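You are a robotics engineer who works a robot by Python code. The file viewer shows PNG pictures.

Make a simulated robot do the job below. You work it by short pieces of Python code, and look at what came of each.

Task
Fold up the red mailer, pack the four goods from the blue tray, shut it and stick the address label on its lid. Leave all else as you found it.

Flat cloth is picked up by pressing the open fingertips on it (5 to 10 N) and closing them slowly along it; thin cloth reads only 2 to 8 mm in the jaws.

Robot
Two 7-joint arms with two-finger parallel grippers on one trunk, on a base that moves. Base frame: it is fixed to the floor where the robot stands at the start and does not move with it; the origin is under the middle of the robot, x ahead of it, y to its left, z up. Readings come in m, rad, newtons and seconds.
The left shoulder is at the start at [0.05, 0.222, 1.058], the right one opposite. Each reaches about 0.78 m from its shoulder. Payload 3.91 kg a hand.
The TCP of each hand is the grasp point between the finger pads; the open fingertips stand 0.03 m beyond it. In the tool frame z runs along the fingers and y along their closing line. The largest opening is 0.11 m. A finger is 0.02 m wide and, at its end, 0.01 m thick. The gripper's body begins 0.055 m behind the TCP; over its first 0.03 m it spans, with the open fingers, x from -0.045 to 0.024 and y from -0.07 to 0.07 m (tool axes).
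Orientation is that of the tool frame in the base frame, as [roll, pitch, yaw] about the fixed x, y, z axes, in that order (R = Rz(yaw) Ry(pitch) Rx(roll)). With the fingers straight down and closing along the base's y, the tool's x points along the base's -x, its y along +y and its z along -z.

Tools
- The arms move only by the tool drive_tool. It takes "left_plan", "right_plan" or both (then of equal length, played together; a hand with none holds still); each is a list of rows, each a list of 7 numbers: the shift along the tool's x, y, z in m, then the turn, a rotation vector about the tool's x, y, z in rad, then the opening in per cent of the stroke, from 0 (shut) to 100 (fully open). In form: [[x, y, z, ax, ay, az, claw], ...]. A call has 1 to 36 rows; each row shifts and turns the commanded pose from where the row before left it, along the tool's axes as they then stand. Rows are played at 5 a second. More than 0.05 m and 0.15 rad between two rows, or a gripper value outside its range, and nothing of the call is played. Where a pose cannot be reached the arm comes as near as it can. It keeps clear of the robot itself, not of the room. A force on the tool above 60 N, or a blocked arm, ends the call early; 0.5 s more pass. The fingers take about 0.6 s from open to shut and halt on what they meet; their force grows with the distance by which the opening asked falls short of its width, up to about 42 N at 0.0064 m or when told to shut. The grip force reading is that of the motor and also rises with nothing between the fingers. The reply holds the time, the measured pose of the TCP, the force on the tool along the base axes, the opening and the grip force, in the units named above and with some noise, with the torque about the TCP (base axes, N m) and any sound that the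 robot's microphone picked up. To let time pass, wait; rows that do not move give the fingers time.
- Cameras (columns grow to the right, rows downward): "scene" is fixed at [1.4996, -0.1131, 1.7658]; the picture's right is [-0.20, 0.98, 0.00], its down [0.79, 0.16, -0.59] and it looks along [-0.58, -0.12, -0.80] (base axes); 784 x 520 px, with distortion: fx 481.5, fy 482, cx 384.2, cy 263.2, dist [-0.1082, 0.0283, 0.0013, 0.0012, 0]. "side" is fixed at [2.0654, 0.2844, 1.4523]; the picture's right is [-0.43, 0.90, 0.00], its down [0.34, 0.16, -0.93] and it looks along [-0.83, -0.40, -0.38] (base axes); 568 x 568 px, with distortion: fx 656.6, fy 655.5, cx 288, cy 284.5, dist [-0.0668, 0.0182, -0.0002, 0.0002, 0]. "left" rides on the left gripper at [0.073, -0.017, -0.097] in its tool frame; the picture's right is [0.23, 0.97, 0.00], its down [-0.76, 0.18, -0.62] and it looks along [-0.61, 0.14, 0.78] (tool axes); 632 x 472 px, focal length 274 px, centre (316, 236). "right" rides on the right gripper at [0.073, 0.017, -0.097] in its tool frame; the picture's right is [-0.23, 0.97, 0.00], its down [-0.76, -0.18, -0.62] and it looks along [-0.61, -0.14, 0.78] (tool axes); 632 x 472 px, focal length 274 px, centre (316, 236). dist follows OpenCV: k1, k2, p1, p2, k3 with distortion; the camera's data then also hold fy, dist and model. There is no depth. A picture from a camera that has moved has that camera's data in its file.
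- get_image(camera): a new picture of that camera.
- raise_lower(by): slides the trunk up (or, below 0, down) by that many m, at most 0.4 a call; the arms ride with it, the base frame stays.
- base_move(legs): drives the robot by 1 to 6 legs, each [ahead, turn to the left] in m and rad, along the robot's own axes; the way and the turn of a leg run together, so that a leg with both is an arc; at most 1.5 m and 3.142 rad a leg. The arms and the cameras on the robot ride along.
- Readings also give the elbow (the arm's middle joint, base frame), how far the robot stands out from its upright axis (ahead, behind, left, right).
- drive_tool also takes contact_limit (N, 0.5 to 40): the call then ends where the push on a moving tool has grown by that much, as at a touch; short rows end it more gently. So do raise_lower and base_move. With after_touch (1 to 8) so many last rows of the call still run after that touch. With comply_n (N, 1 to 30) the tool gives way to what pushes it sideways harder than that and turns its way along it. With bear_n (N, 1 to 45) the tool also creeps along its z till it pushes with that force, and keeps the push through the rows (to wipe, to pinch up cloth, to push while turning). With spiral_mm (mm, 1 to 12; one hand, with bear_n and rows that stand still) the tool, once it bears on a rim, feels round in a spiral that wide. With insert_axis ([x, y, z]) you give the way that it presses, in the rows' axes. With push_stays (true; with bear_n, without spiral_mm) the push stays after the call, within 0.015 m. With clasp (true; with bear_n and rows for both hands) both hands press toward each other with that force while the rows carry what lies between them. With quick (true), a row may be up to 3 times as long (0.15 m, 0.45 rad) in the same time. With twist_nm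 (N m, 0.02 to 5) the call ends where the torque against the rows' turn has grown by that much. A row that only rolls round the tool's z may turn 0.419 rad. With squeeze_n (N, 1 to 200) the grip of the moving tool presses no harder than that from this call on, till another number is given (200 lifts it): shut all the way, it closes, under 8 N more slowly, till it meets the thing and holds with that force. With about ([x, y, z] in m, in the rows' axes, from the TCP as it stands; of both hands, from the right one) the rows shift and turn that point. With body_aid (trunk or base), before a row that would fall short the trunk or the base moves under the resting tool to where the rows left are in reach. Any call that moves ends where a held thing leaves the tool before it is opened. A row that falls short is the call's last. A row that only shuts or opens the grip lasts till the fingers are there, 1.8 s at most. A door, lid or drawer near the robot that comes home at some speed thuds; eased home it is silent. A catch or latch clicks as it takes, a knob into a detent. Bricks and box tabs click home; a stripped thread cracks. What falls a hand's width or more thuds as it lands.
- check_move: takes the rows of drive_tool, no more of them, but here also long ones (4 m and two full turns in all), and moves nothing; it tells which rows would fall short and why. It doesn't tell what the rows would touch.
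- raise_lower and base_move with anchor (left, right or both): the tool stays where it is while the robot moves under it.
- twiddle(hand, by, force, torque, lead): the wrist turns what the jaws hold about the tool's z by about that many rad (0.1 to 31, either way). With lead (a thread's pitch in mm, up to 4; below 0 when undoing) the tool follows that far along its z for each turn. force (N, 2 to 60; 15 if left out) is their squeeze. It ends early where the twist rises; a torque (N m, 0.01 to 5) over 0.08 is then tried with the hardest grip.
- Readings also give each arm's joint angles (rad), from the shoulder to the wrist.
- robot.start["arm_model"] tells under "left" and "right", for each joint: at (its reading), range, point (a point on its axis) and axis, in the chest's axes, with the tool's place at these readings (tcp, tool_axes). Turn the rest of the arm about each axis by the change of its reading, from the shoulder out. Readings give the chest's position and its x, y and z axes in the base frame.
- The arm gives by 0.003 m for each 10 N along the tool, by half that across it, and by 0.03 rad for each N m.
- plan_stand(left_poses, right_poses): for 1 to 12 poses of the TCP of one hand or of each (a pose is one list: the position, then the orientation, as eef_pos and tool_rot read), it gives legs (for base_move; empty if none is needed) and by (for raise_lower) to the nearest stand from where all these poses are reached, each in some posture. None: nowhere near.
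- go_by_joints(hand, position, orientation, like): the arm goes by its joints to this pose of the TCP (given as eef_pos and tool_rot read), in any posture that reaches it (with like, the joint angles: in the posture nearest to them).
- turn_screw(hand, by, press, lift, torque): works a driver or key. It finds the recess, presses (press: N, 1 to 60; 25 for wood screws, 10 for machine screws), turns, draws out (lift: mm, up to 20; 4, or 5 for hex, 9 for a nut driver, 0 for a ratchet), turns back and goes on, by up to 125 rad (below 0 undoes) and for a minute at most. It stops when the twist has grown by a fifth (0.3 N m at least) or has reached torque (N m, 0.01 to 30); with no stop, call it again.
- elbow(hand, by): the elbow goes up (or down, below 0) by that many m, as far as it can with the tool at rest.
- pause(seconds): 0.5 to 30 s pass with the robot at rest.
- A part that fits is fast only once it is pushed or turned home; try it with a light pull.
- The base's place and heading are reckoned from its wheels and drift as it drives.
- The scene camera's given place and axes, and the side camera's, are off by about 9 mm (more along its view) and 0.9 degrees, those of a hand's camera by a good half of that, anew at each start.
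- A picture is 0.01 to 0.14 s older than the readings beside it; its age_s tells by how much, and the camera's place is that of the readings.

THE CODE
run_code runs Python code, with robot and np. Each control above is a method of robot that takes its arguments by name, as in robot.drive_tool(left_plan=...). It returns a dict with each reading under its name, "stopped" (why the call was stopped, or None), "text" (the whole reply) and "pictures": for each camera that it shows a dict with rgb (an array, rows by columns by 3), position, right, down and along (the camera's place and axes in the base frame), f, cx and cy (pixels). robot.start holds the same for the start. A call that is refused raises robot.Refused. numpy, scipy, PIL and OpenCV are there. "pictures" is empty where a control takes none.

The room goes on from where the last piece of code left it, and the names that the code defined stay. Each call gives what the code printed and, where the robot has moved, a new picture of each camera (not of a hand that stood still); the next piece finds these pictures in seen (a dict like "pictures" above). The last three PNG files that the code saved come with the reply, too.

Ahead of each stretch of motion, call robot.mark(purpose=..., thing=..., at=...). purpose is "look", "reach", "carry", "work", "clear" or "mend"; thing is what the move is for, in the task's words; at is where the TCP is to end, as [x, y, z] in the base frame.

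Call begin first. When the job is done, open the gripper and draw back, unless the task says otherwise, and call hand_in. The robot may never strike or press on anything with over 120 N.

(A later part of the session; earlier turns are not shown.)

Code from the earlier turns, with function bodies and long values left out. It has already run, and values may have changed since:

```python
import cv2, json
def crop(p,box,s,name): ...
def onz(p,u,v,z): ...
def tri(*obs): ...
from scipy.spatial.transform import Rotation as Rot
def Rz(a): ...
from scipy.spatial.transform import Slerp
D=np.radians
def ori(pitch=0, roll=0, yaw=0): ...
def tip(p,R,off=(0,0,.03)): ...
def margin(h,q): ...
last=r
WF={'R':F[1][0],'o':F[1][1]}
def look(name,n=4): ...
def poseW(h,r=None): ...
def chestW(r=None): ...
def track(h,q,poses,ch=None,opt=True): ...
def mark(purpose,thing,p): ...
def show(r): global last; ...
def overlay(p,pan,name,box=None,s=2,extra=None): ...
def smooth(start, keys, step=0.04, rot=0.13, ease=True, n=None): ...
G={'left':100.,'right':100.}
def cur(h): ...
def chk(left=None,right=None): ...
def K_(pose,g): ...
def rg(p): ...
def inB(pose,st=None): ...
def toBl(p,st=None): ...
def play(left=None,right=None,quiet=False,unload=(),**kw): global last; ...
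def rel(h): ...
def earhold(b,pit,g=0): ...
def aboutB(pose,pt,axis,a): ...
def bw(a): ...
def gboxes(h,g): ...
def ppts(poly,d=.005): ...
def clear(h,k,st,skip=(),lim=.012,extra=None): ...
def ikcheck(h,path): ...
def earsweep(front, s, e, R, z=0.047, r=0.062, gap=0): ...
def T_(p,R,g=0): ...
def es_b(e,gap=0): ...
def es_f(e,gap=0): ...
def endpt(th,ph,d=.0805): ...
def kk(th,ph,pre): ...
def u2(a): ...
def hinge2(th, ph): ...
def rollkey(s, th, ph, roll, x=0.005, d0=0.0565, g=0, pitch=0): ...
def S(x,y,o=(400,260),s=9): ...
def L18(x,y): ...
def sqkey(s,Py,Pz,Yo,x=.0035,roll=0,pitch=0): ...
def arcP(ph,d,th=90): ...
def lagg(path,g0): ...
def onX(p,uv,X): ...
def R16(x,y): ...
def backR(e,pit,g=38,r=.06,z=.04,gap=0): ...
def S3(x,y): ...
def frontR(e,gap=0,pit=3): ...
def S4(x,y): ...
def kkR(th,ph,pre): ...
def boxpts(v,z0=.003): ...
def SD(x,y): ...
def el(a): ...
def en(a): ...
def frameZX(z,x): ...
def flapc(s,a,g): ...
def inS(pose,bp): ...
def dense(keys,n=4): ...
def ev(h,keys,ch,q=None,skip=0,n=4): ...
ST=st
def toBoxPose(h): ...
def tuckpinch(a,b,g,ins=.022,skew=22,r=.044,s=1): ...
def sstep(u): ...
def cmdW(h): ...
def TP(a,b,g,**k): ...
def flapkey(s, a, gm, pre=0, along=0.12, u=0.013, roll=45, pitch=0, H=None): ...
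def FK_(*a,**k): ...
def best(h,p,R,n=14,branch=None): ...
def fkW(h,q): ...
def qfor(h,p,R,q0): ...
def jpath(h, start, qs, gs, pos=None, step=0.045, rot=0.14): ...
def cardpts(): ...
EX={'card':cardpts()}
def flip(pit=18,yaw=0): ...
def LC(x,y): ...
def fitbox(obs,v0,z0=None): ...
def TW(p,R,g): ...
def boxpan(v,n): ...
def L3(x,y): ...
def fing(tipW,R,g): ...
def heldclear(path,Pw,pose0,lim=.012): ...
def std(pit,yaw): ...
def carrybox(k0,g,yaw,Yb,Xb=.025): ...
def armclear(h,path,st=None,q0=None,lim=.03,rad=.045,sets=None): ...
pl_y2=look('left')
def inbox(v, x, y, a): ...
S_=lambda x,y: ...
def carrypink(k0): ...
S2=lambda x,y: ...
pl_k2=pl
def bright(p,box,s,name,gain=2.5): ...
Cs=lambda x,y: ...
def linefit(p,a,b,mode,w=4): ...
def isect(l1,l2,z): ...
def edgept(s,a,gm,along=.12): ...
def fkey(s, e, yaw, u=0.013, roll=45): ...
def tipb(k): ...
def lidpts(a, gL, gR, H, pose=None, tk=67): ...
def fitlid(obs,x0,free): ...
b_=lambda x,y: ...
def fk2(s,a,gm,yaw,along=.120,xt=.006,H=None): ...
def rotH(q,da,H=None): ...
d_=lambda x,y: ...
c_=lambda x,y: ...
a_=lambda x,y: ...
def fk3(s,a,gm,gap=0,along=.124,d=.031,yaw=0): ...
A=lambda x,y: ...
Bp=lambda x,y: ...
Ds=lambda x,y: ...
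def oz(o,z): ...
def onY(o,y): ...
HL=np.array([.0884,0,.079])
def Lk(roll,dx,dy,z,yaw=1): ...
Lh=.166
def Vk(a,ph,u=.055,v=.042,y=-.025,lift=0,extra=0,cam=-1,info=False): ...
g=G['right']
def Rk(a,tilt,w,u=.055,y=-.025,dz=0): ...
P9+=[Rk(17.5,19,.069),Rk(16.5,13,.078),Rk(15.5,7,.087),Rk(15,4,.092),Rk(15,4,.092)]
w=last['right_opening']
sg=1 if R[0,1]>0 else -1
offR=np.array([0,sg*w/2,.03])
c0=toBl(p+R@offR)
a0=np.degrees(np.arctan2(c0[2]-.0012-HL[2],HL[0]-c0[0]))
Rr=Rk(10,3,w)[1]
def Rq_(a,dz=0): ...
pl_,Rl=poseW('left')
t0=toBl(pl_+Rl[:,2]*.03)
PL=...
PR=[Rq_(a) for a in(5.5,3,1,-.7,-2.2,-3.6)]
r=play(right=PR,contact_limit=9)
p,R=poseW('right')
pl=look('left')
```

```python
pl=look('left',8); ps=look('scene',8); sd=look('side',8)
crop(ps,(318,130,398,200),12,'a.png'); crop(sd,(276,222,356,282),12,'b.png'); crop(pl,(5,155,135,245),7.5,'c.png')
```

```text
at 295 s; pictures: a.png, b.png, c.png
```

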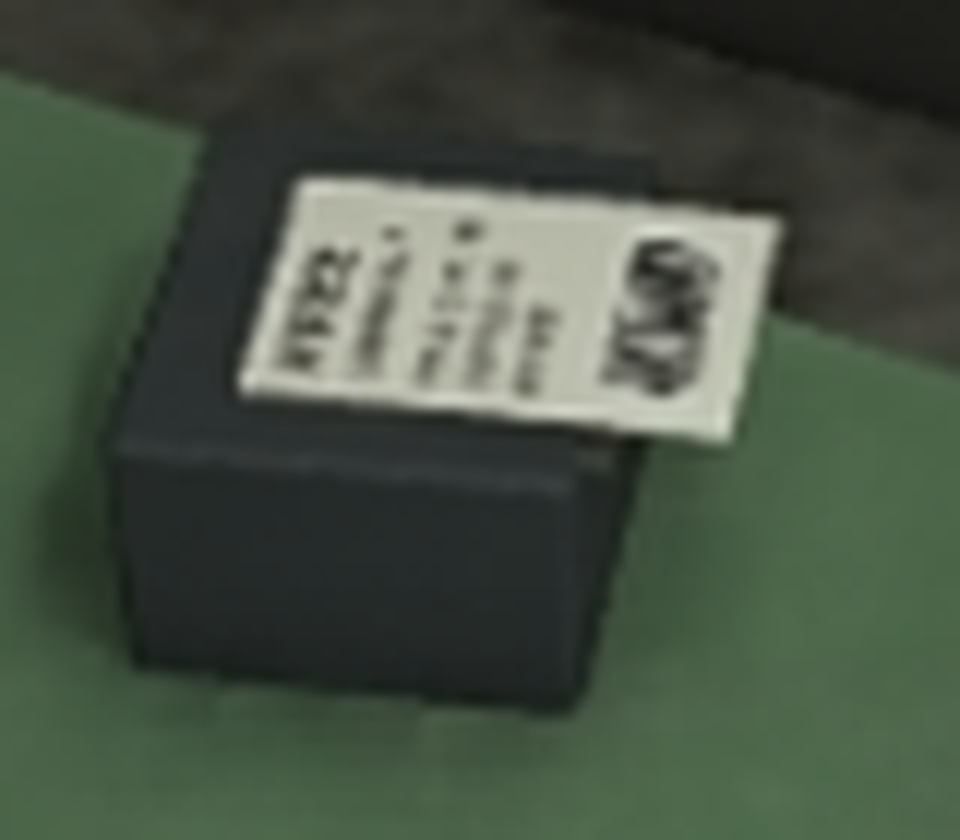

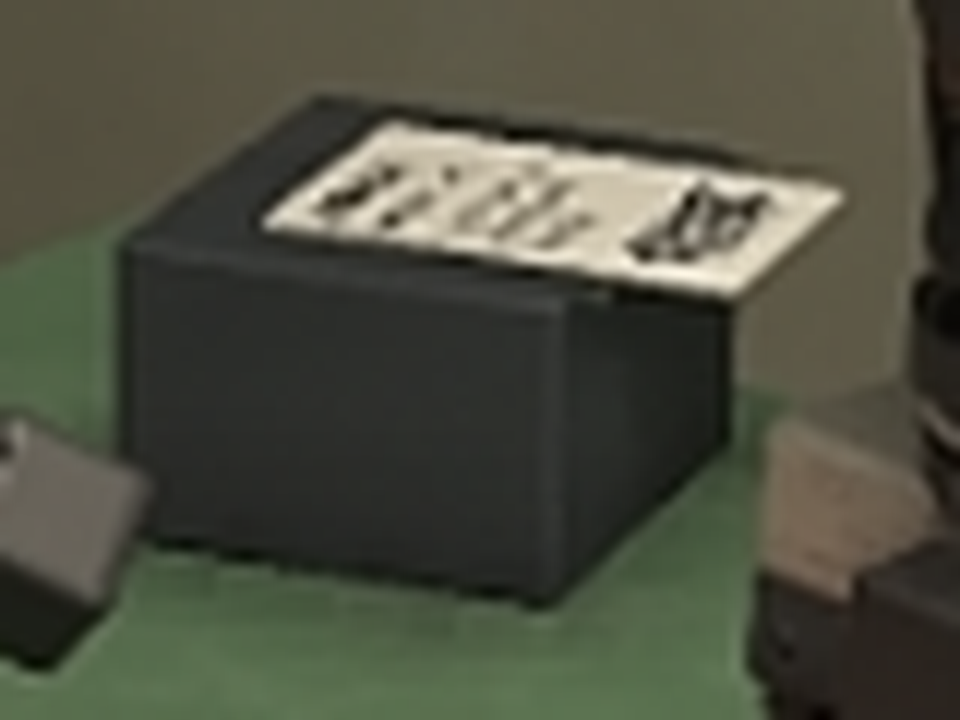

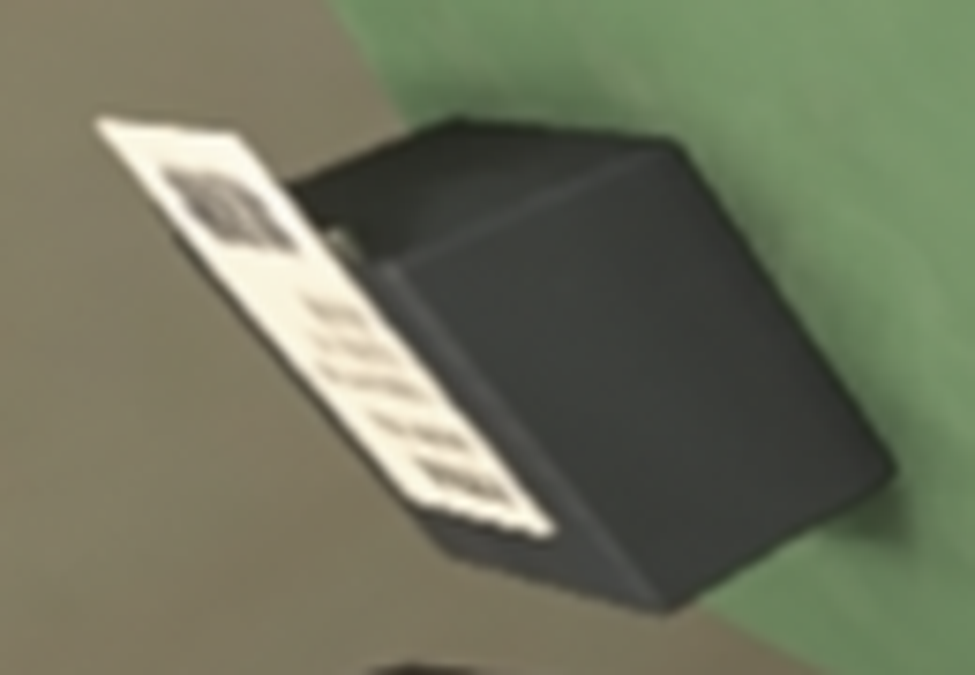

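```python
A=lambda x,y:(ps,*S(x,y,(318,130),12)); Bp=lambda x,y:(sd,*S(x,y,(276,222),12)); Cs=lambda x,y:(pl,*S(x,y,(5,155),7.5))
pts={'nearL':[A(728,441),Bp(737,295),Cs(236,134)],'nearR':[A(785,219),Bp(850,191),Cs(92,118)],'farR':[A(297,176),Bp(388,122),Cs(414,500)],'farL':[A(236,391),Bp(258,226),Cs(560,535)],
'disp top nearL':[A(572,482),Bp(560,305),Cs(385,262)],'disp foot nearL':[A(577,714),Bp(553,610),Cs(678,140)],'disp top farL':[A(108,440),Bp(118,244),Cs(665,614)],'disp foot farL':[A(132,668),Cs(897,470)],'disp foot nearR':[Bp(733,445),Cs(455,117)],'lip':[A(612,462),Bp(608,297),Cs(338,232)]}
LB={}
for n,o in pts.items():
    P_,e=tri(*o); LB[n]=P_; print(n,np.round(P_,4),e)
near=(LB['nearL']+LB['nearR'])/2; far=(LB['farL']+LB['farR'])/2; ax=(far-near); print('len',np.linalg.norm(ax),'heading',np.degrees(np.arctan2(ax[1],ax[0])),'width',np.linalg.norm(LB['nearL']-LB['nearR']))
ax/=np.linalg.norm(ax)
for n in('disp top nearL','disp foot nearL','disp foot nearR','lip'): print(n,'along',round((LB[n]-near)@ax,4))
crop(ps,(255,310,325,395),11,'a.png'); crop(pl_k2,(400,200,632,420),3,'b.png') if 0 else None
crop(pl_y2,(0,0,10,10),1,'c.png') if 0 else None
```

```text
nearL [ 0.3002 -0.2515  0.0748] [0.0026, 0.0016, 0.0041]
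nearR [ 0.323  -0.3244  0.0759] [0.0021, 0.0027, 0.0044]
farR [ 0.4341 -0.2898  0.0755] [0.003, 0.0017, 0.0047]
farL [ 0.4111 -0.2179  0.0737] [0.0016, 0.0022, 0.0038]
disp top nearL [ 0.3277 -0.2253  0.0723] [0.0017, 0.0029, 0.0045]
disp foot nearL [ 0.3278 -0.2242  0.0004] [0.0019, 0.0019, 0.0036]
disp top farL [ 0.4311 -0.1935  0.0708] [0.0017, 0.0028, 0.0044]
disp foot farL [ 0.4298 -0.1944 -0.0003] [0.0041, 0.0041]
disp foot nearR [ 0.3369 -0.2977  0.0166] [0.0003, 0.0003]
lip [ 0.3214 -0.2339  0.0739] [0.0021, 0.0026, 0.0045]
len 0.11608429806300102 heading 17.059525911764947 width 0.07640272118039544
disp top nearL along 0.0338
disp foot nearL along 0.0346
disp foot nearR along 0.0217
lip along 0.0253
at 295 s; pictures: a.png
```

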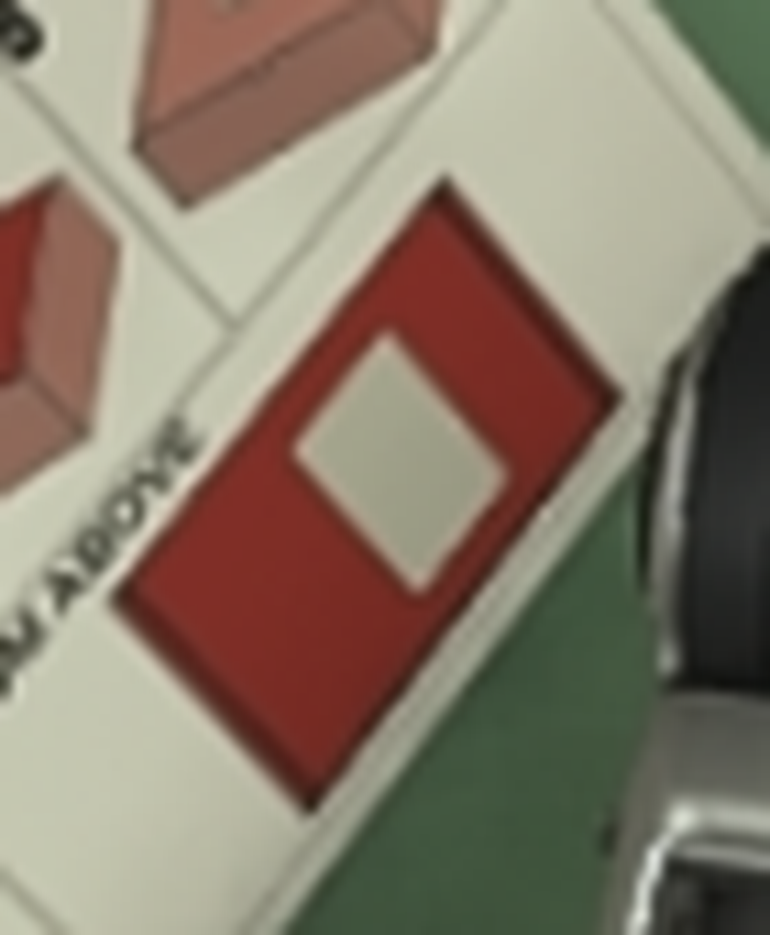

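```python
Hm=cv2.getPerspectiveTransform(np.float32([(110,598),(445,173),(626,396),(310,817)]),np.float32([(.085,.129),(.085,-.129),(-.085,-.129),(-.085,.129)]))
q=cv2.perspectiveTransform(np.float32([[(292,450),(386,330),(512,472),(418,594)]]),Hm)[0]; print(np.round(q,4),q.mean(0))
near=np.array([.3125,-.2880,.0753]); hl=17.4; axl=np.array([np.cos(D(hl)),np.sin(D(hl)),0])
def Hor(head,pit,cam):
    z=Rz(D(head))@np.array([np.cos(D(pit)),0,-np.sin(D(pit))]); x=Rz(D(head))@np.array([0,cam,0.]); return np.c_[x,np.cross(z,x),z]
c_,C_=chestW(); print(c_)
p,R=poseW('right'); t0=p+R[:,2]*.03
for cam in(-1,1):
  for head in(17.4,8,0):
    for pit in(15,25):
        Rg=Hor(head,pit,cam); g=near+.017*axl; sl=Slerp([0,1],Rot.from_matrix([R,Rg]))
        path=smooth(cur('right'),[TW(t0+[0,0,.05],R,80),TW([.08,-.10,.16],sl(.45).as_matrix(),60),TW(g-.07*Rg[:,2]+[0,0,.01],sl(.97).as_matrix(),30),TW(g,Rg,25)],step=.045,rot=.14)
        t=track('right',np.array(last['right_joint angles']),[(k[0],k[1]) for k in path]); m=np.array([margin('right',x[0]) for x in t])
        print(cam,head,pit,len(path),'err',round(max(x[1] for x in t),4),'q',np.round(t[-1][0],2),'min margin',np.round(m.min(0),2),'elbow',np.round(t[-1][2],2))
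```

```text
[[ 0.0554  0.018 ]
 [ 0.0553 -0.0555]
 [-0.0568 -0.0582]
 [-0.056   0.0176]] [-0.0005 -0.0195]
[-0.3392  0.1992  0.2606]
-1 17.4 15 18 err 0.0002 q [ 1.1   0.48 -0.43  0.48  1.82 -0.79 -2.91] min margin [1.03 0.86 0.98 0.31 0.8  0.46 0.1 ] elbow [-0.13 -0.21  0.16]
-1 17.4 25 18 err 0.0002 q [ 1.23  0.52 -0.77  0.46  1.85 -0.8  -2.69] min margin [1.03 0.86 0.98 0.34 0.96 0.46 0.31] elbow [-0.12 -0.22  0.19]
-1 8 15 17 err 0.0002 q [ 1.03  0.62 -0.78  0.81  1.86 -0.44 -2.53] min margin [1.02 0.86 0.96 0.3  0.97 0.46 0.48] elbow [-0.16 -0.24  0.14]
-1 8 25 17 err 0.0002 q [ 1.19  0.65 -1.03  0.78  1.74 -0.53 -2.23] min margin [1.02 0.86 0.96 0.34 1.05 0.46 0.77] elbow [-0.15 -0.24  0.18]
-1 0 15 17 err 0.0002 q [ 1.35  0.75 -1.63  0.96  0.92  0.   -0.94] min margin [1.01 0.86 0.94 0.31 1.05 0.46 2.04] elbow [-0.16 -0.26  0.21]
-1 0 25 17 err 0.0002 q [ 1.27  0.71 -1.29  0.93  1.42 -0.36 -1.65] min margin [1.01 0.86 0.95 0.34 1.05 0.46 1.35] elbow [-0.16 -0.25  0.19]
1 17.4 15 24 err 0.0002 q [ 1.12  0.5  -0.57  0.48  1.96 -0.76  0.22] min margin [1.1  0.86 0.99 0.42 0.63 0.46 2.63] elbow [-0.13 -0.21  0.16]
1 17.4 25 24 err 0.0002 q [ 1.23  0.52 -0.79  0.46  1.86 -0.8   0.45] min margin [1.09 0.86 0.99 0.42 0.78 0.46 2.4 ] elbow [-0.12 -0.22  0.19]
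1 8 15 25 err 0.0002 q [ 1.02  0.62 -0.77  0.81  1.85 -0.44  0.62] min margin [1.1  0.86 0.99 0.42 0.68 0.46 2.26] elbow [-0.16 -0.24  0.14]
1 8 25 25 err 0.0002 q [ 1.17  0.64 -0.95  0.78  1.67 -0.55  0.92] min margin [1.09 0.86 0.99 0.42 0.86 0.46 1.96] elbow [-0.15 -0.24  0.17]
1 0 15 25 err 0.0002 q [ 1.14  0.73 -1.19  0.96  1.44 -0.15  1.39] min margin [1.1  0.86 0.99 0.4  0.79 0.46 1.36] elbow [-0.17 -0.26  0.17]
1 0 25 25 err 0.0002 q [ 1.17  0.68 -1.07  0.93  1.3  -0.44  1.44] min margin [1.09 0.86 0.99 0.41 0.96 0.46 1.44] elbow [-0.16 -0.25  0.18]
at 295 s; pictures: none, as the robot has not moved
```

```python
fw=C_[:,0]; print(fw)
def sh(k,d): return (k[0]+fw*d,k[1],k[2])
res={}
for cam in(-1,1):
  for head in(13,9):
    pit=7; Rg=Hor(head,pit,cam); g=near+.017*axl; sl=Slerp([0,1],Rot.from_matrix([R,Rg]))
    path=smooth(cur('right'),[TW(t0+[0,0,.05],R,80),TW([.08,-.10,.17],sl(.45).as_matrix(),60),TW(g-.07*Rg[:,2]+[0,0,.012],sl(.97).as_matrix(),30),TW(g,Rg,25)],step=.045,rot=.14)
    up=smooth(path[-1],[TW(g+[-.03,0,.07],Hor(head,12,cam),0)])
    for back in(.15,.22):
        hp=-5.8+head-hl; Rp_=Hor(hp,14,cam); tp=inB((np.array([-.043,-.0195,.097]),np.eye(3)))[0]
        car=smooth(up[-1],[sh(TW(tp+[0,-.03,.05],Rp_,0),back),sh(TW(tp,Rp_,0),back)],step=.045,rot=.14)
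        t=track('right',np.array(last['right_joint angles']),[(k[0],k[1]) for k in path+up+car]); m=np.array([margin('right',x[0]) for x in t]); n=len(path)
        print(cam,head,back,len(path),len(car),'err',round(max(x[1] for x in t),4),'q pick',np.round(t[n-1][0],2),'q place',np.round(t[-1][0],2),'min margin',np.round(m.min(0),2),'max step',np.round(np.abs(np.diff([x[0] for x in t],axis=0)).max(),2))
        res[cam,head,back]=(path,up,car)
        al_=path[1::2]+[path[-1]]+up[-1:]+car[1::2]+car[-1:]; chk(right=al_)
```

```text
[ 0.9752 -0.2216  0.    ]
-1 13 0.15 18 13 err 0.0002 q pick [ 0.94  0.37 -0.01  0.62  1.58 -0.76 -2.97] q place [ 0.46  0.23 -0.92  2.14 -0.52 -1.39 -0.68] min margin [1.01 0.63 0.98 0.25 0.74 0.46 0.03] max step 0.51
check: every row is in reach
-1 13 0.22 18 11 err 0.0002 q pick [ 0.94  0.37 -0.01  0.62  1.58 -0.76 -2.97] q place [ 0.6   0.21 -0.87  1.9  -0.41 -1.25 -0.65] min margin [1.01 0.61 0.98 0.29 0.74 0.46 0.03] max step 0.51
check: every row is in reach
-1 9 0.15 17 13 err 0.0002 q pick [ 0.89  0.46 -0.29  0.75  1.78 -0.56 -2.86] q place [ 0.49  0.2  -0.97  2.11 -0.58 -1.47 -0.63] min margin [1.01 0.6  0.98 0.26 0.9  0.45 0.14] max step 0.62
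check: every row is in reach
-1 9 0.22 17 11 err 0.0002 q pick [ 0.89  0.46 -0.29  0.75  1.78 -0.56 -2.86] q place [ 0.65  0.2  -0.94  1.87 -0.45 -1.34 -0.57] min margin [1.01 0.61 0.98 0.28 0.9  0.46 0.14] max step 0.62
check: every row is in reach
1 13 0.15 24 13 err 0.0002 q pick [ 0.97  0.49 -0.4   0.62  1.99 -0.64  0.13] q place [ 0.33  0.12 -0.8   2.14 -0.58 -1.29  2.3 ] min margin [1.1  0.52 0.99 0.25 0.54 0.46 0.7 ] max step 0.55
check: every row is in reach
1 13 0.22 24 11 err 0.0002 q pick [ 0.97  0.49 -0.4   0.62  1.99 -0.64  0.13] q place [ 0.49  0.11 -0.74  1.9  -0.46 -1.19  2.34] min margin [1.1  0.51 0.99 0.42 0.54 0.46 0.66] max step 0.6
check: every row is in reach
1 9 0.15 25 13 err 0.0002 q pick [ 0.92  0.52 -0.45  0.75  1.96 -0.5   0.25] q place [ 0.33  0.07 -0.82  2.11 -0.67 -1.34  2.33] min margin [1.1  0.47 0.99 0.26 0.55 0.46 0.67] max step 0.58
check: every row is in reach
1 9 0.22 25 11 err 0.0002 q pick [ 0.92  0.52 -0.45  0.75  1.96 -0.5   0.25] q place [ 0.5   0.07 -0.76  1.87 -0.54 -1.24  2.38] min margin [1.1  0.47 0.99 0.42 0.55 0.46 0.62] max step 0.59
check: every row is in reach
at 295 s; pictures: scene, side
```

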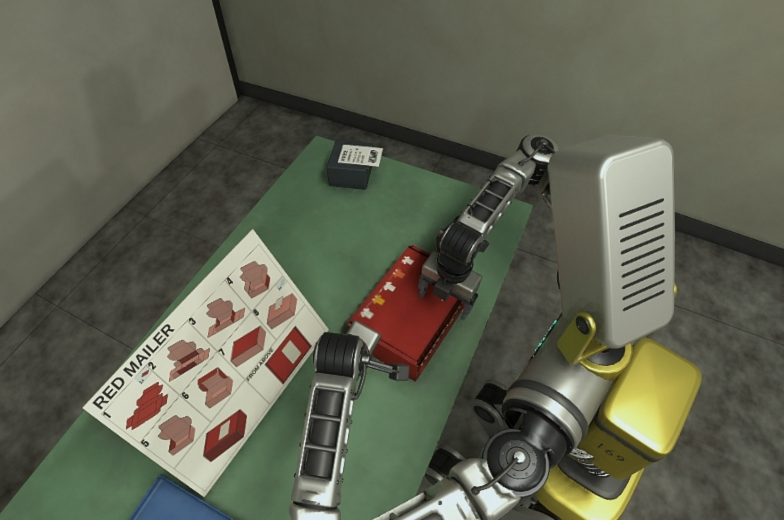

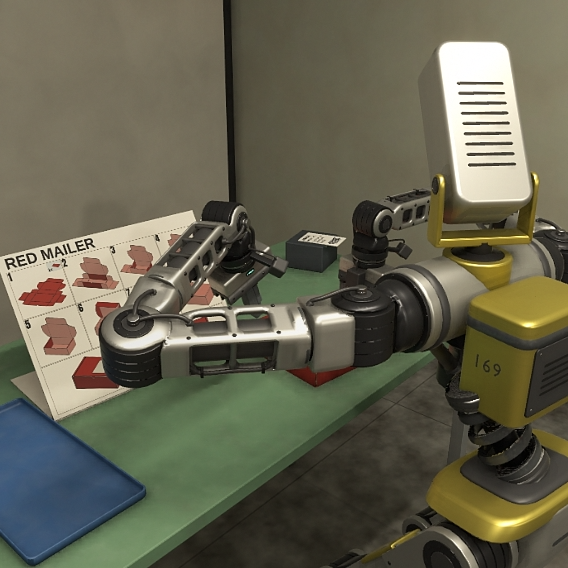

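```python
ST.update(lid=180+.5-ST['b'],tuck=85,dL=90,dR=90)
head=12; Rg=Hor(head,7,1); gL=near+.017*axl
p,R=poseW('right'); t0=p+R[:,2]*.03; sl=Slerp([0,1],Rot.from_matrix([R,Rg]))
pre=gL-.055*Rg[:,2]+[0,0,.002]
path=smooth(cur('right'),[TW(t0+[0,-.003,.035],sl(.02).as_matrix(),82),TW([.02,-.03,.16],sl(.28).as_matrix(),68),TW([.13,-.19,.15],sl(.62).as_matrix(),50),TW(pre-.035*Rg[:,2]+[0,.005,.018],sl(.93).as_matrix(),30),TW(pre,Rg,27)],step=.045,rot=.145)
print(len(path))
for i,k in enumerate(path):
    c=clear('right',k,ST,lim=.02,extra=EX)
    if c: print(i,c)
t=ikcheck('right',path); print(np.round([x[0] for x in t][::4],2)); print(np.round([k[0]-k[1][:,2]*.19 for k in path][::3],2))
chk(right=path)
```

```text
22
right ik err 0.0002 min margins [1.15 0.88 1.   0.4  0.54 0.47 2.64] at [ 1  0  0  2 14  0 21]
[[ 1.78  0.48 -1.56  2.1   1.74 -1.53 -0.05]
 [ 1.75  0.91 -1.43  2.07  1.92 -1.4  -0.07]
 [ 1.49  1.19 -1.26  1.86  2.07 -1.22 -0.16]
 [ 1.17  1.21 -1.05  1.54  2.27 -1.04 -0.19]
 [ 0.86  1.05 -0.69  1.25  2.29 -0.88 -0.02]
 [ 0.77  0.76 -0.49  1.06  2.07 -0.56  0.31]]
[[-0.04  0.07  0.32]
 [-0.03 -0.03  0.36]
 [-0.02 -0.15  0.35]
 [-0.01 -0.25  0.31]
 [-0.   -0.33  0.26]
 [ 0.01 -0.37  0.21]
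 [ 0.02 -0.38  0.16]
 [ 0.06 -0.34  0.11]]
check: every row is in reach
at 295 s; pictures: scene, side
```

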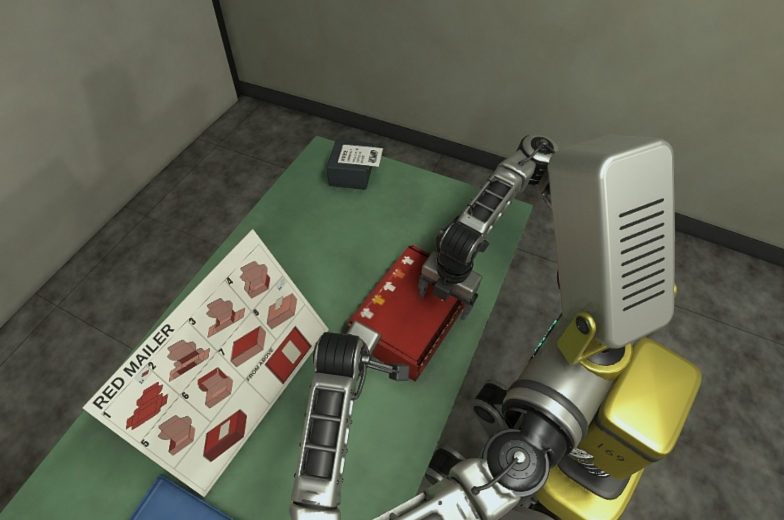

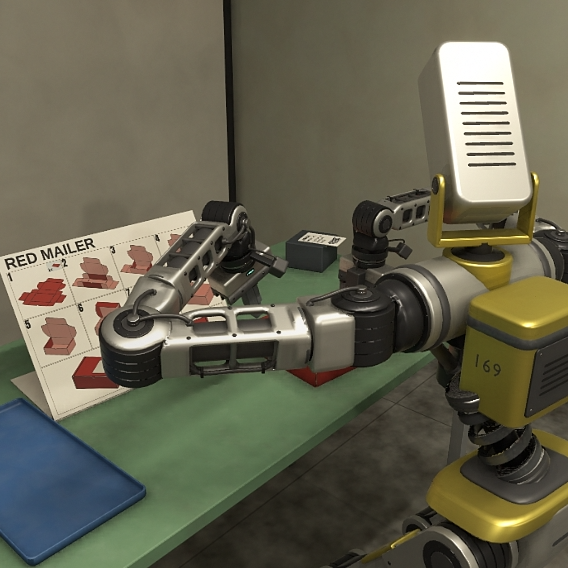

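```python
zf=-WF['o'][2]; wl=[onz(ps,*uv,zf) for uv in[(300,108),(420,140),(530,170)]]; print(np.round(wl,2))
assert max(w[1] for w in wl)<-.6
mark('reach','address label on the dispenser',tip(gL,Rg)[0])
r=play(right=path)
pr=look('right',6); ps=look('scene',6); pl=look('left',4)
lab=np.array([near+axl*u+np.cross([0,0,1],axl)*v for u,v in((0,.0382),(0,-.0382),(.116,-.0382),(.116,.0382))])
overlay(pr,{'l':lab},'a.png',box=(140,60,500,330),s=2.8); crop(ps,(335,230,495,390),6.2,'b.png')
```

```text
[[ 1.42 -1.38 -0.8 ]
 [ 0.64 -1.42 -0.8 ]
 [ 0.   -1.46 -0.8 ]]
t 299.7 stopped: None
left tcp [0.0531 0.3126 0.1772] tip [0.0559 0.3003 0.15  ] F [ 0.6 -0.2 -0.5] T [-0.02 -0.03 -0.01] open 0.0003 grip 3.1 q [ 1.55  1.24 -1.19  2.24 -1.31  1.42 -1.96]
right tcp [ 0.2457 -0.3014  0.0855] tip [ 0.2748 -0.2954  0.0816] F [-0.   0.4  0.2] T [ 0.02 -0.   -0.04] open 0.0305 grip 0.0 q [ 0.88  0.83 -0.81  1.04  2.43 -0.39  0.19]
  >> right joints allow a turn about the tool's z of: [2.967, -3.316]
  >> stops so far: 1, the hardest at 79 N
at 300 s; pictures: scene, right, side, a.png, b.png
```

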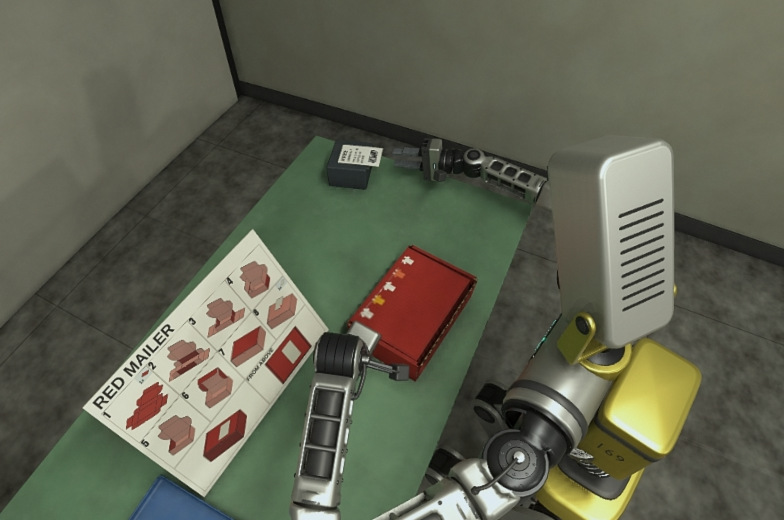

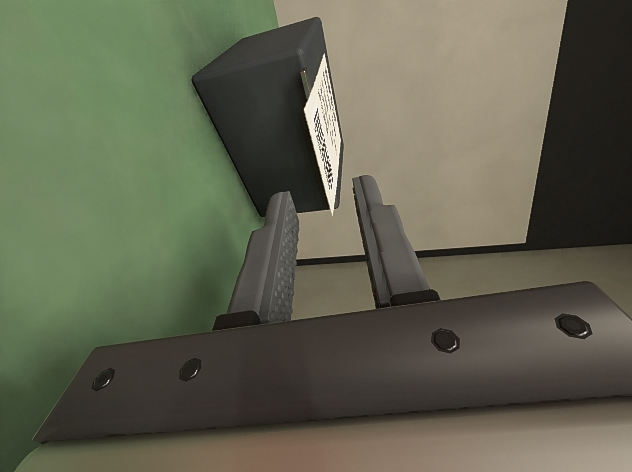

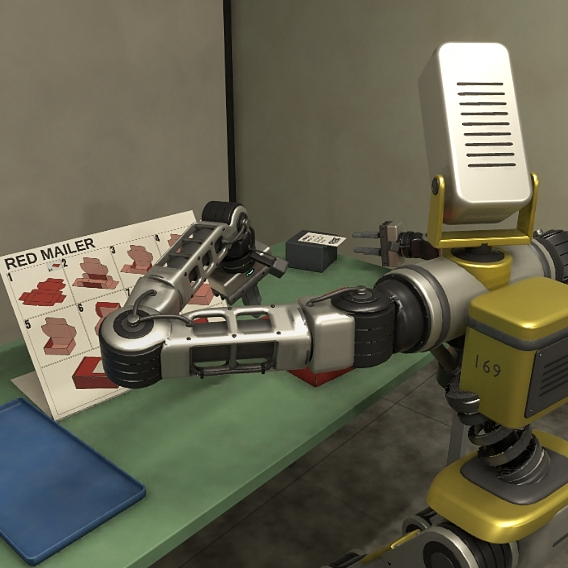

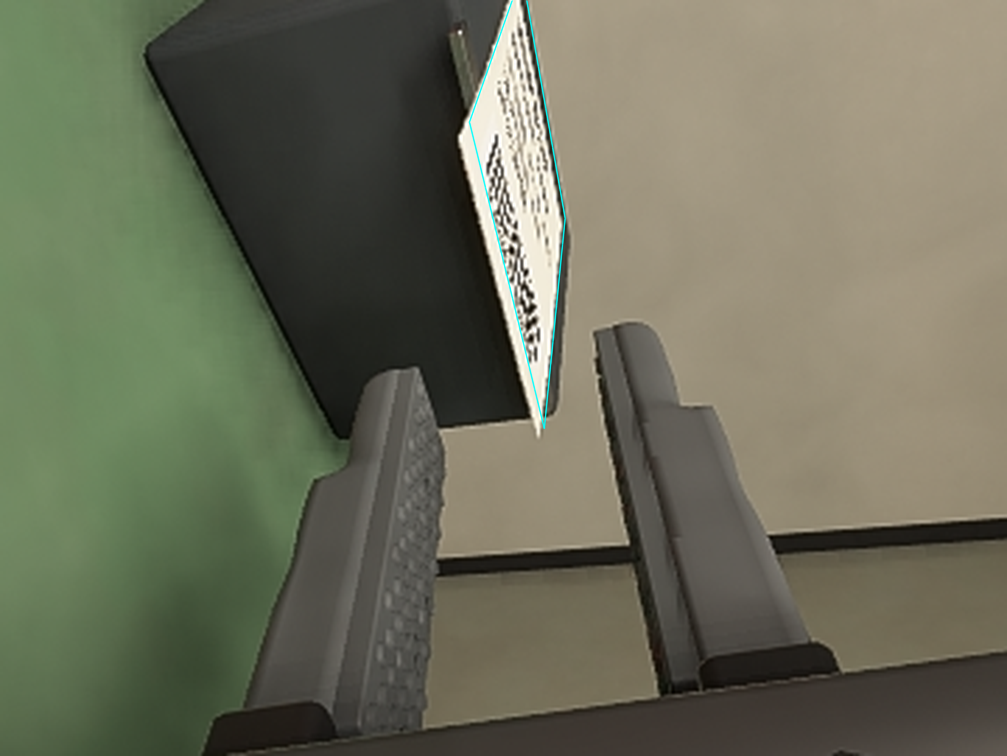

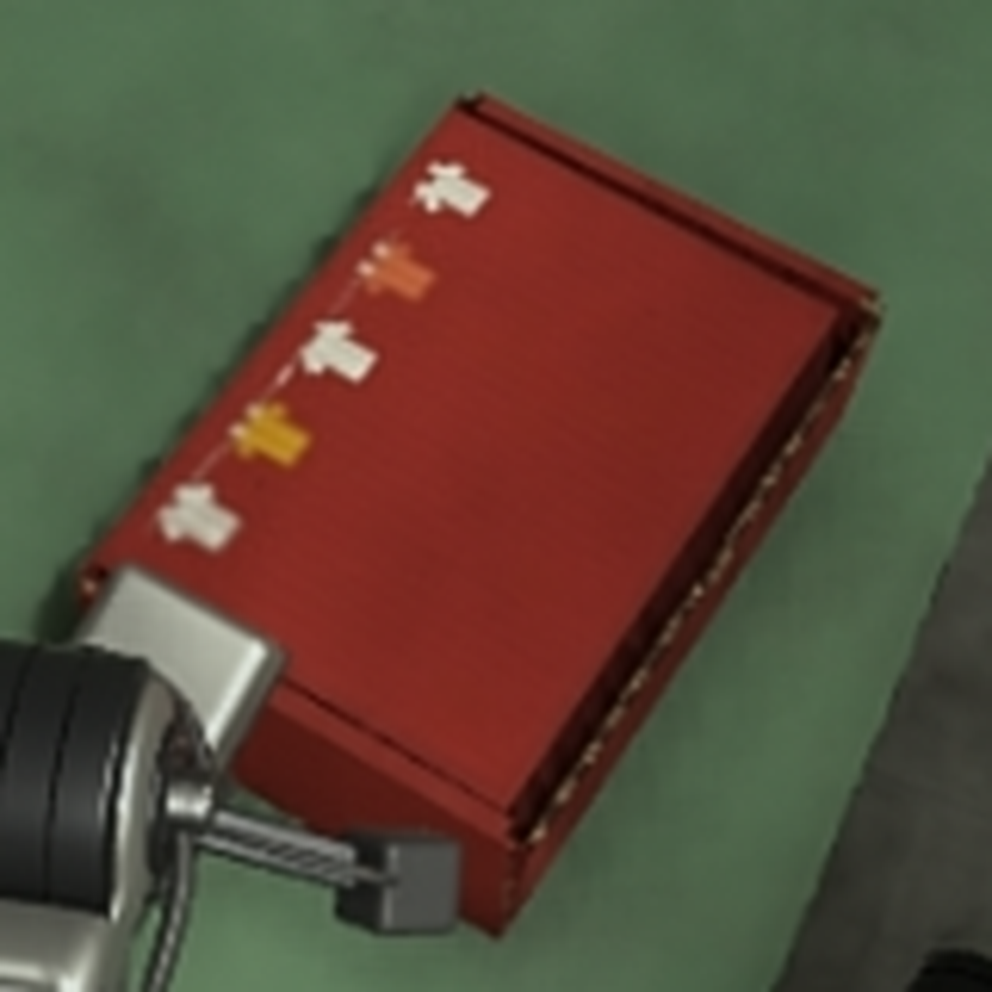

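```python
E=lambda x,y:(pr,*S(x,y,(140,60),2.8)); A=lambda x,y:(ps,*S(x,y,(318,130),12))
for n,o in {'nearL':[E(458,135),A(728,441)],'nearR':[E(540,436),A(785,219)],'lip':[E(455,33),A(612,462)],'footL':[E(145,52),A(577,714)]}.items():
    P_,e=tri(*o); LB[n]=P_; print(n,np.round(P_,4),e,'along',round((P_-near)@axl,4))
print('foot on table',onz(*E(145,52),0),onz(*E(337,438),0))
crop(pr,(270,30,370,230),5,'a.png')
```

```text
nearL [ 0.3042 -0.2535  0.0721] [0.0001, 0.0001] along 0.0023
nearR [ 0.3266 -0.3277  0.0735] [0.0, 0.0] along 0.0016
lip [ 0.3247 -0.2355  0.0713] [0.0007, 0.0007] along 0.0273
footL [ 0.33   -0.2246 -0.0016] [0.0009, 0.0009] along 0.0356
foot on table [ 0.3259 -0.2247  0.    ] [ 0.3614 -0.3358  0.    ]
at 300 s; pictures: a.png
```

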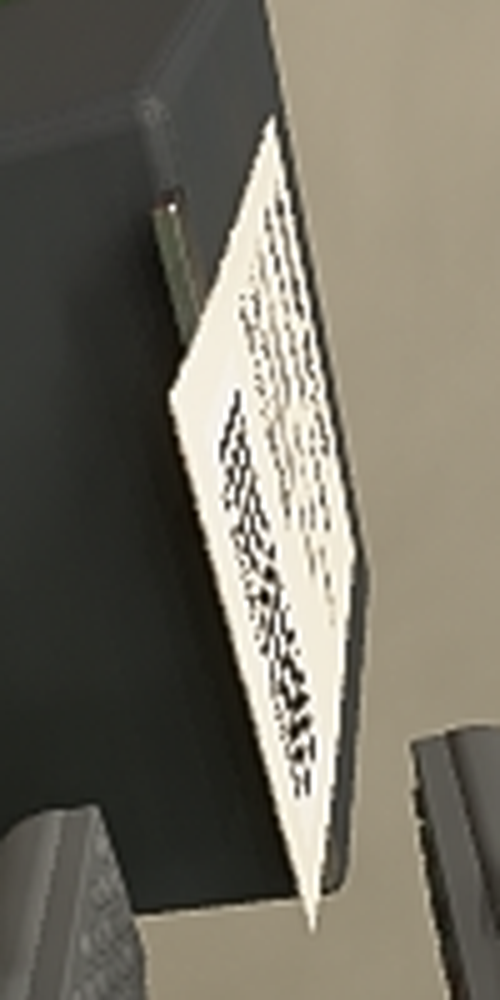

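```python
near=np.array([.3150,-.2903,.0742]); gL=near+.016*axl+[0,0,.0003]
pd=smooth(cur('right'),[TW(gL-.025*Rg[:,2]+[0,0,-.001],Rg,22),TW(gL,Rg,16)],step=.025)
print(clear('right',pd[-1],ST,lim=.03))
r=play(right=pd)
p,R=poseW('right'); e=p+R[:,2]*.03-gL; print('err',e, 'depth',(p+R[:,2]*.03-near)@axl)
pr=look('right',4); crop(pr,(220,60,440,300),4,'a.png')
```

```text
[('table', 'body', 15)]
t 301.1 stopped: None
left tcp [0.0531 0.3125 0.1774] tip [0.0559 0.3002 0.1502] F [0.4 0.6 0.2] T [ 0.04 -0.03  0.03] open 0.0003 grip 3.8 q [ 1.55  1.24 -1.19  2.24 -1.31  1.42 -1.96]
right tcp [ 0.301  -0.2927  0.0781] tip [ 0.3301 -0.2863  0.0745] F [0.2 1.3 0.4] T [ 0.02 -0.02 -0.01] open 0.0183 grip 0.0 q [ 1.03  0.57 -0.75  0.62  2.4  -0.54  0.02]
  >> right joints allow a turn about the tool's z of: [3.142, -3.142]
  >> stops so far: 1, the hardest at 79 N
err [-0.0002 -0.0008 -0.    ] depth 0.015568687982153379
at 301 s; pictures: scene, right, side, a.png
```

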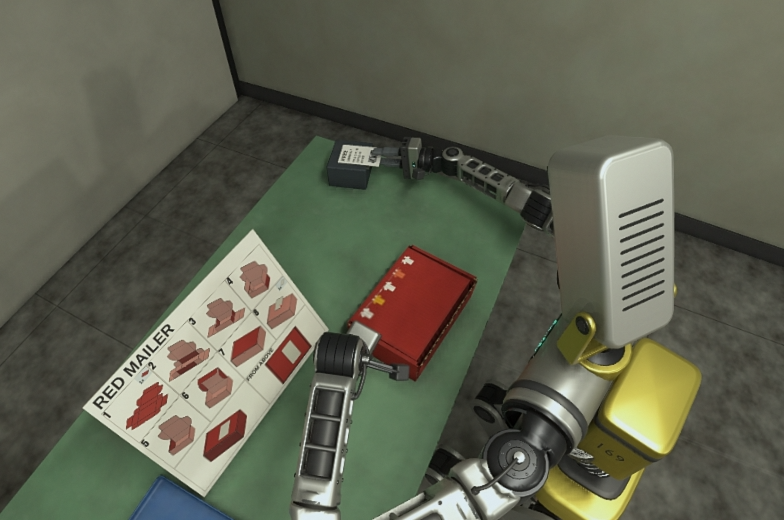

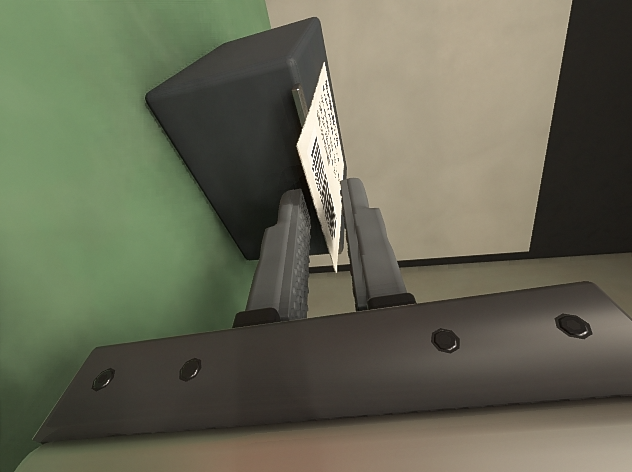

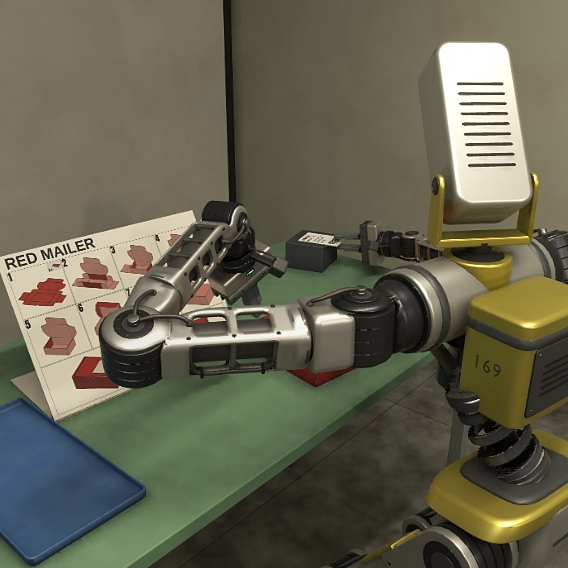

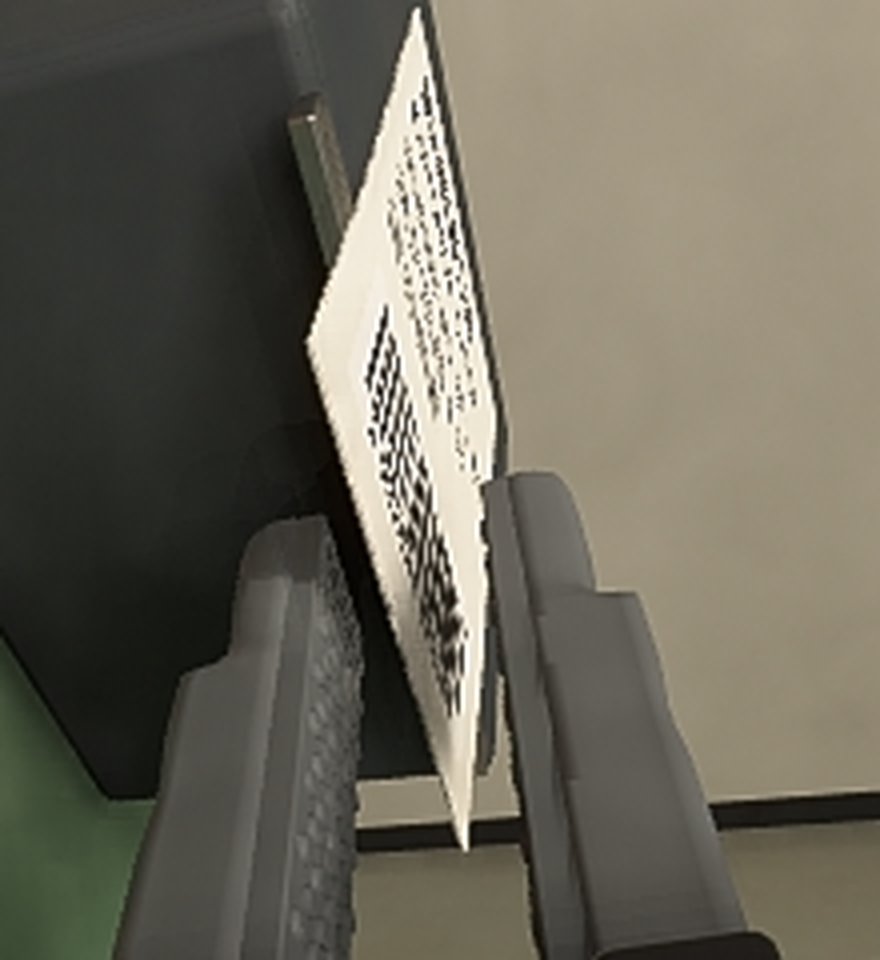

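```python
p,R=poseW('right')
r=play(right=[(p,R,0)],squeeze_n=28)
if last['right_opening']>.002:
    r=robot.pause(seconds=.5); show(r)
pr=look('right',4); crop(pr,(220,40,440,300),3.8,'a.png')
```

```text
t 301.8 stopped: None
left tcp [0.0528 0.3128 0.1775] tip [0.0556 0.3005 0.1503] F [-0.3 -0.5  0.1] T [ 0.02  0.03 -0.01] open 0.0003 grip 2.8 q [ 1.55  1.24 -1.19  2.24 -1.31  1.42 -1.96]
right tcp [ 0.3014 -0.2923  0.081 ] tip [ 0.3305 -0.2859  0.0775] F [-1.   0.3  4.1] T [-0.11 -0.24 -0.04] open 0.0003 grip 18.4 q [ 1.03  0.57 -0.74  0.62  2.4  -0.54  0.02]
  >> right joints allow a turn about the tool's z of: [3.142, -3.142]
  >> stops so far: 1, the hardest at 79 N
at 302 s; pictures: scene, right, side, a.png
```

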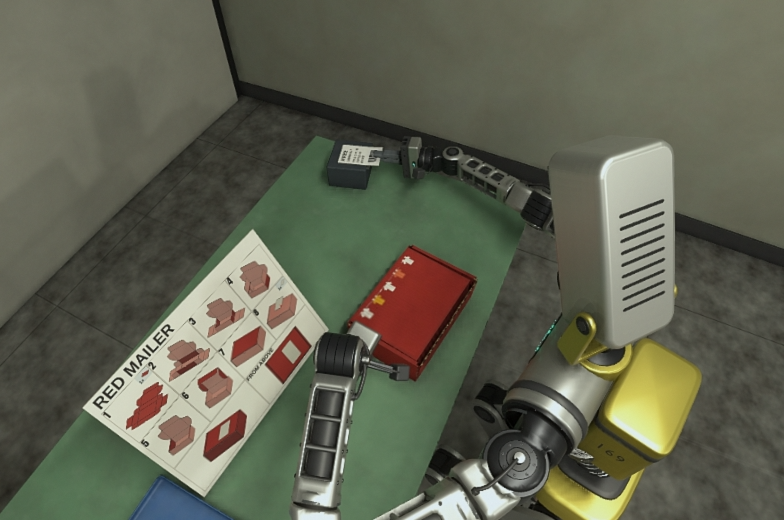

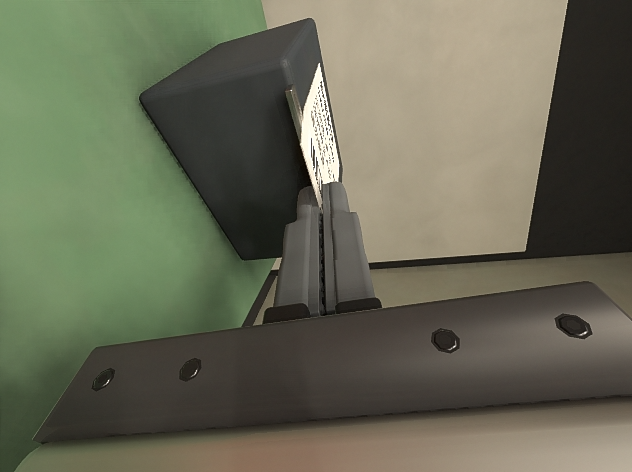

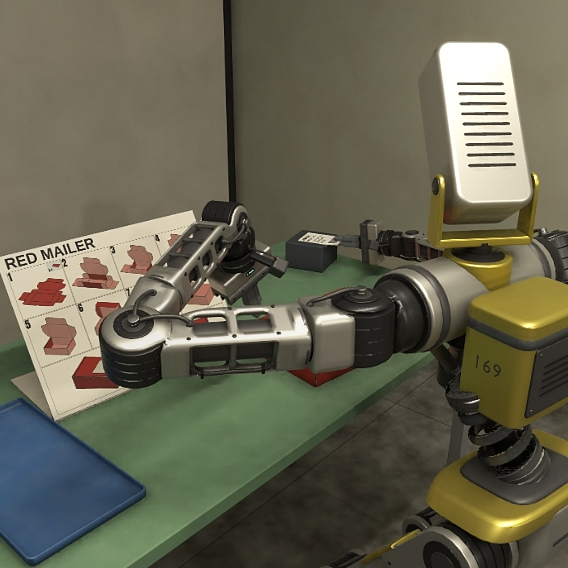

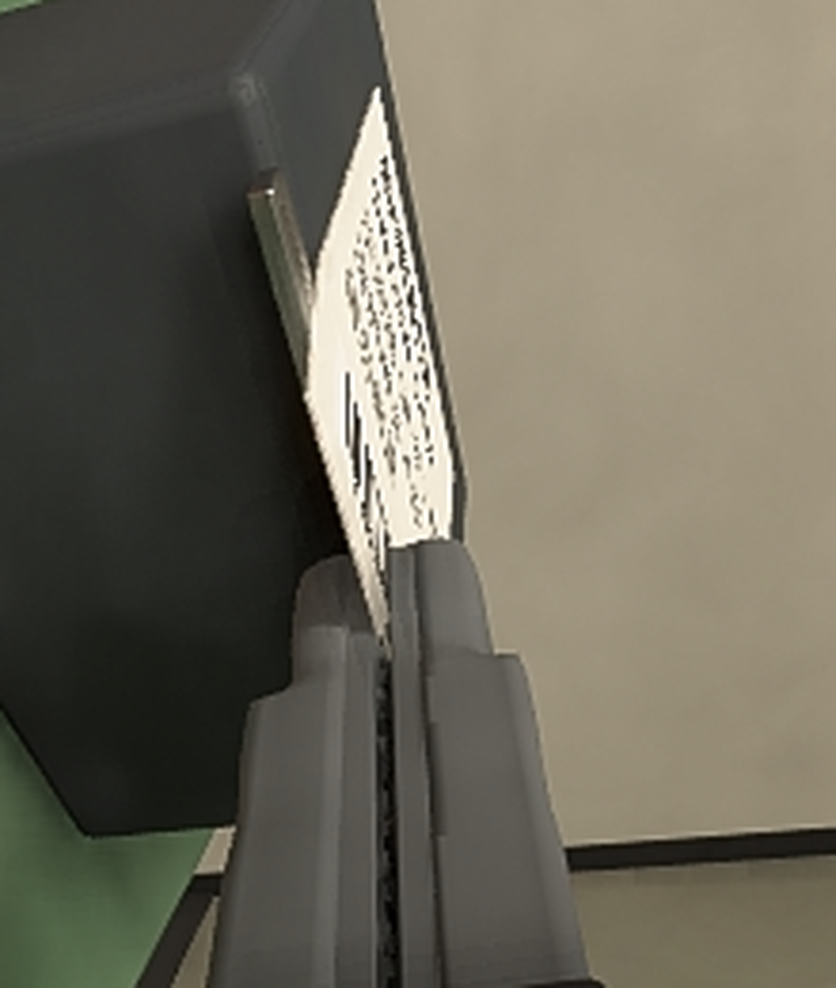

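```python
def peel(xf,th,pit): return TW(gL+axl*xf*(1-np.cos(D(th)))+[0,0,xf*np.sin(D(th))],Hor(head+ (hl-head)*min(1,pit/25)*.6,pit,1),0)
PP=[peel(.025,20,11),peel(.04,28,17),peel(.065,30,21),peel(.09,30,24),peel(.11,30,24)]
print([np.round(k[0]+k[1][:,2]*.03,4) for k in PP])
if chk(right=PP):
    mark('work','address label, peeled off the dispenser',PP[-1][0])
    r=play(right=PP,contact_limit=12,unload=('right',))
    pr=look('right',4); crop(pr,(150,0,450,300),3.3,'a.png'); sd=look('side',4); crop(sd,(276,192,386,282),9,'b.png')
```

```text
[array([ 0.3317, -0.2851,  0.0831]), array([ 0.3347, -0.2841,  0.0933]), array([ 0.3386, -0.2829,  0.107 ]), array([ 0.3418, -0.2819,  0.1195]), array([ 0.3443, -0.2811,  0.1295])]
check: every row is in reach
t 304.8 stopped: None
left tcp [0.0531 0.3125 0.1774] tip [0.0559 0.3002 0.1502] F [-0.3  0.8  0.1] T [ 0.01 -0.03 -0.03] open 0.0003 grip 2.9 q [ 1.55  1.24 -1.19  2.24 -1.31  1.42 -1.96]
right tcp [ 0.3162 -0.2881  0.1412] tip [ 0.3427 -0.2811  0.1289] F [ 0.1 -0.1 -0.4] T [ 0.   -0.01  0.  ] open 0.0003 grip 18.7 q [ 1.39  0.58 -1.17  0.54  2.08 -0.7   0.61]
  >> right joints allow a turn about the tool's z of: [2.443, -3.665]
  >> stops so far: 1, the hardest at 79 N
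at 305 s; pictures: scene, right, side, a.png, b.png
```

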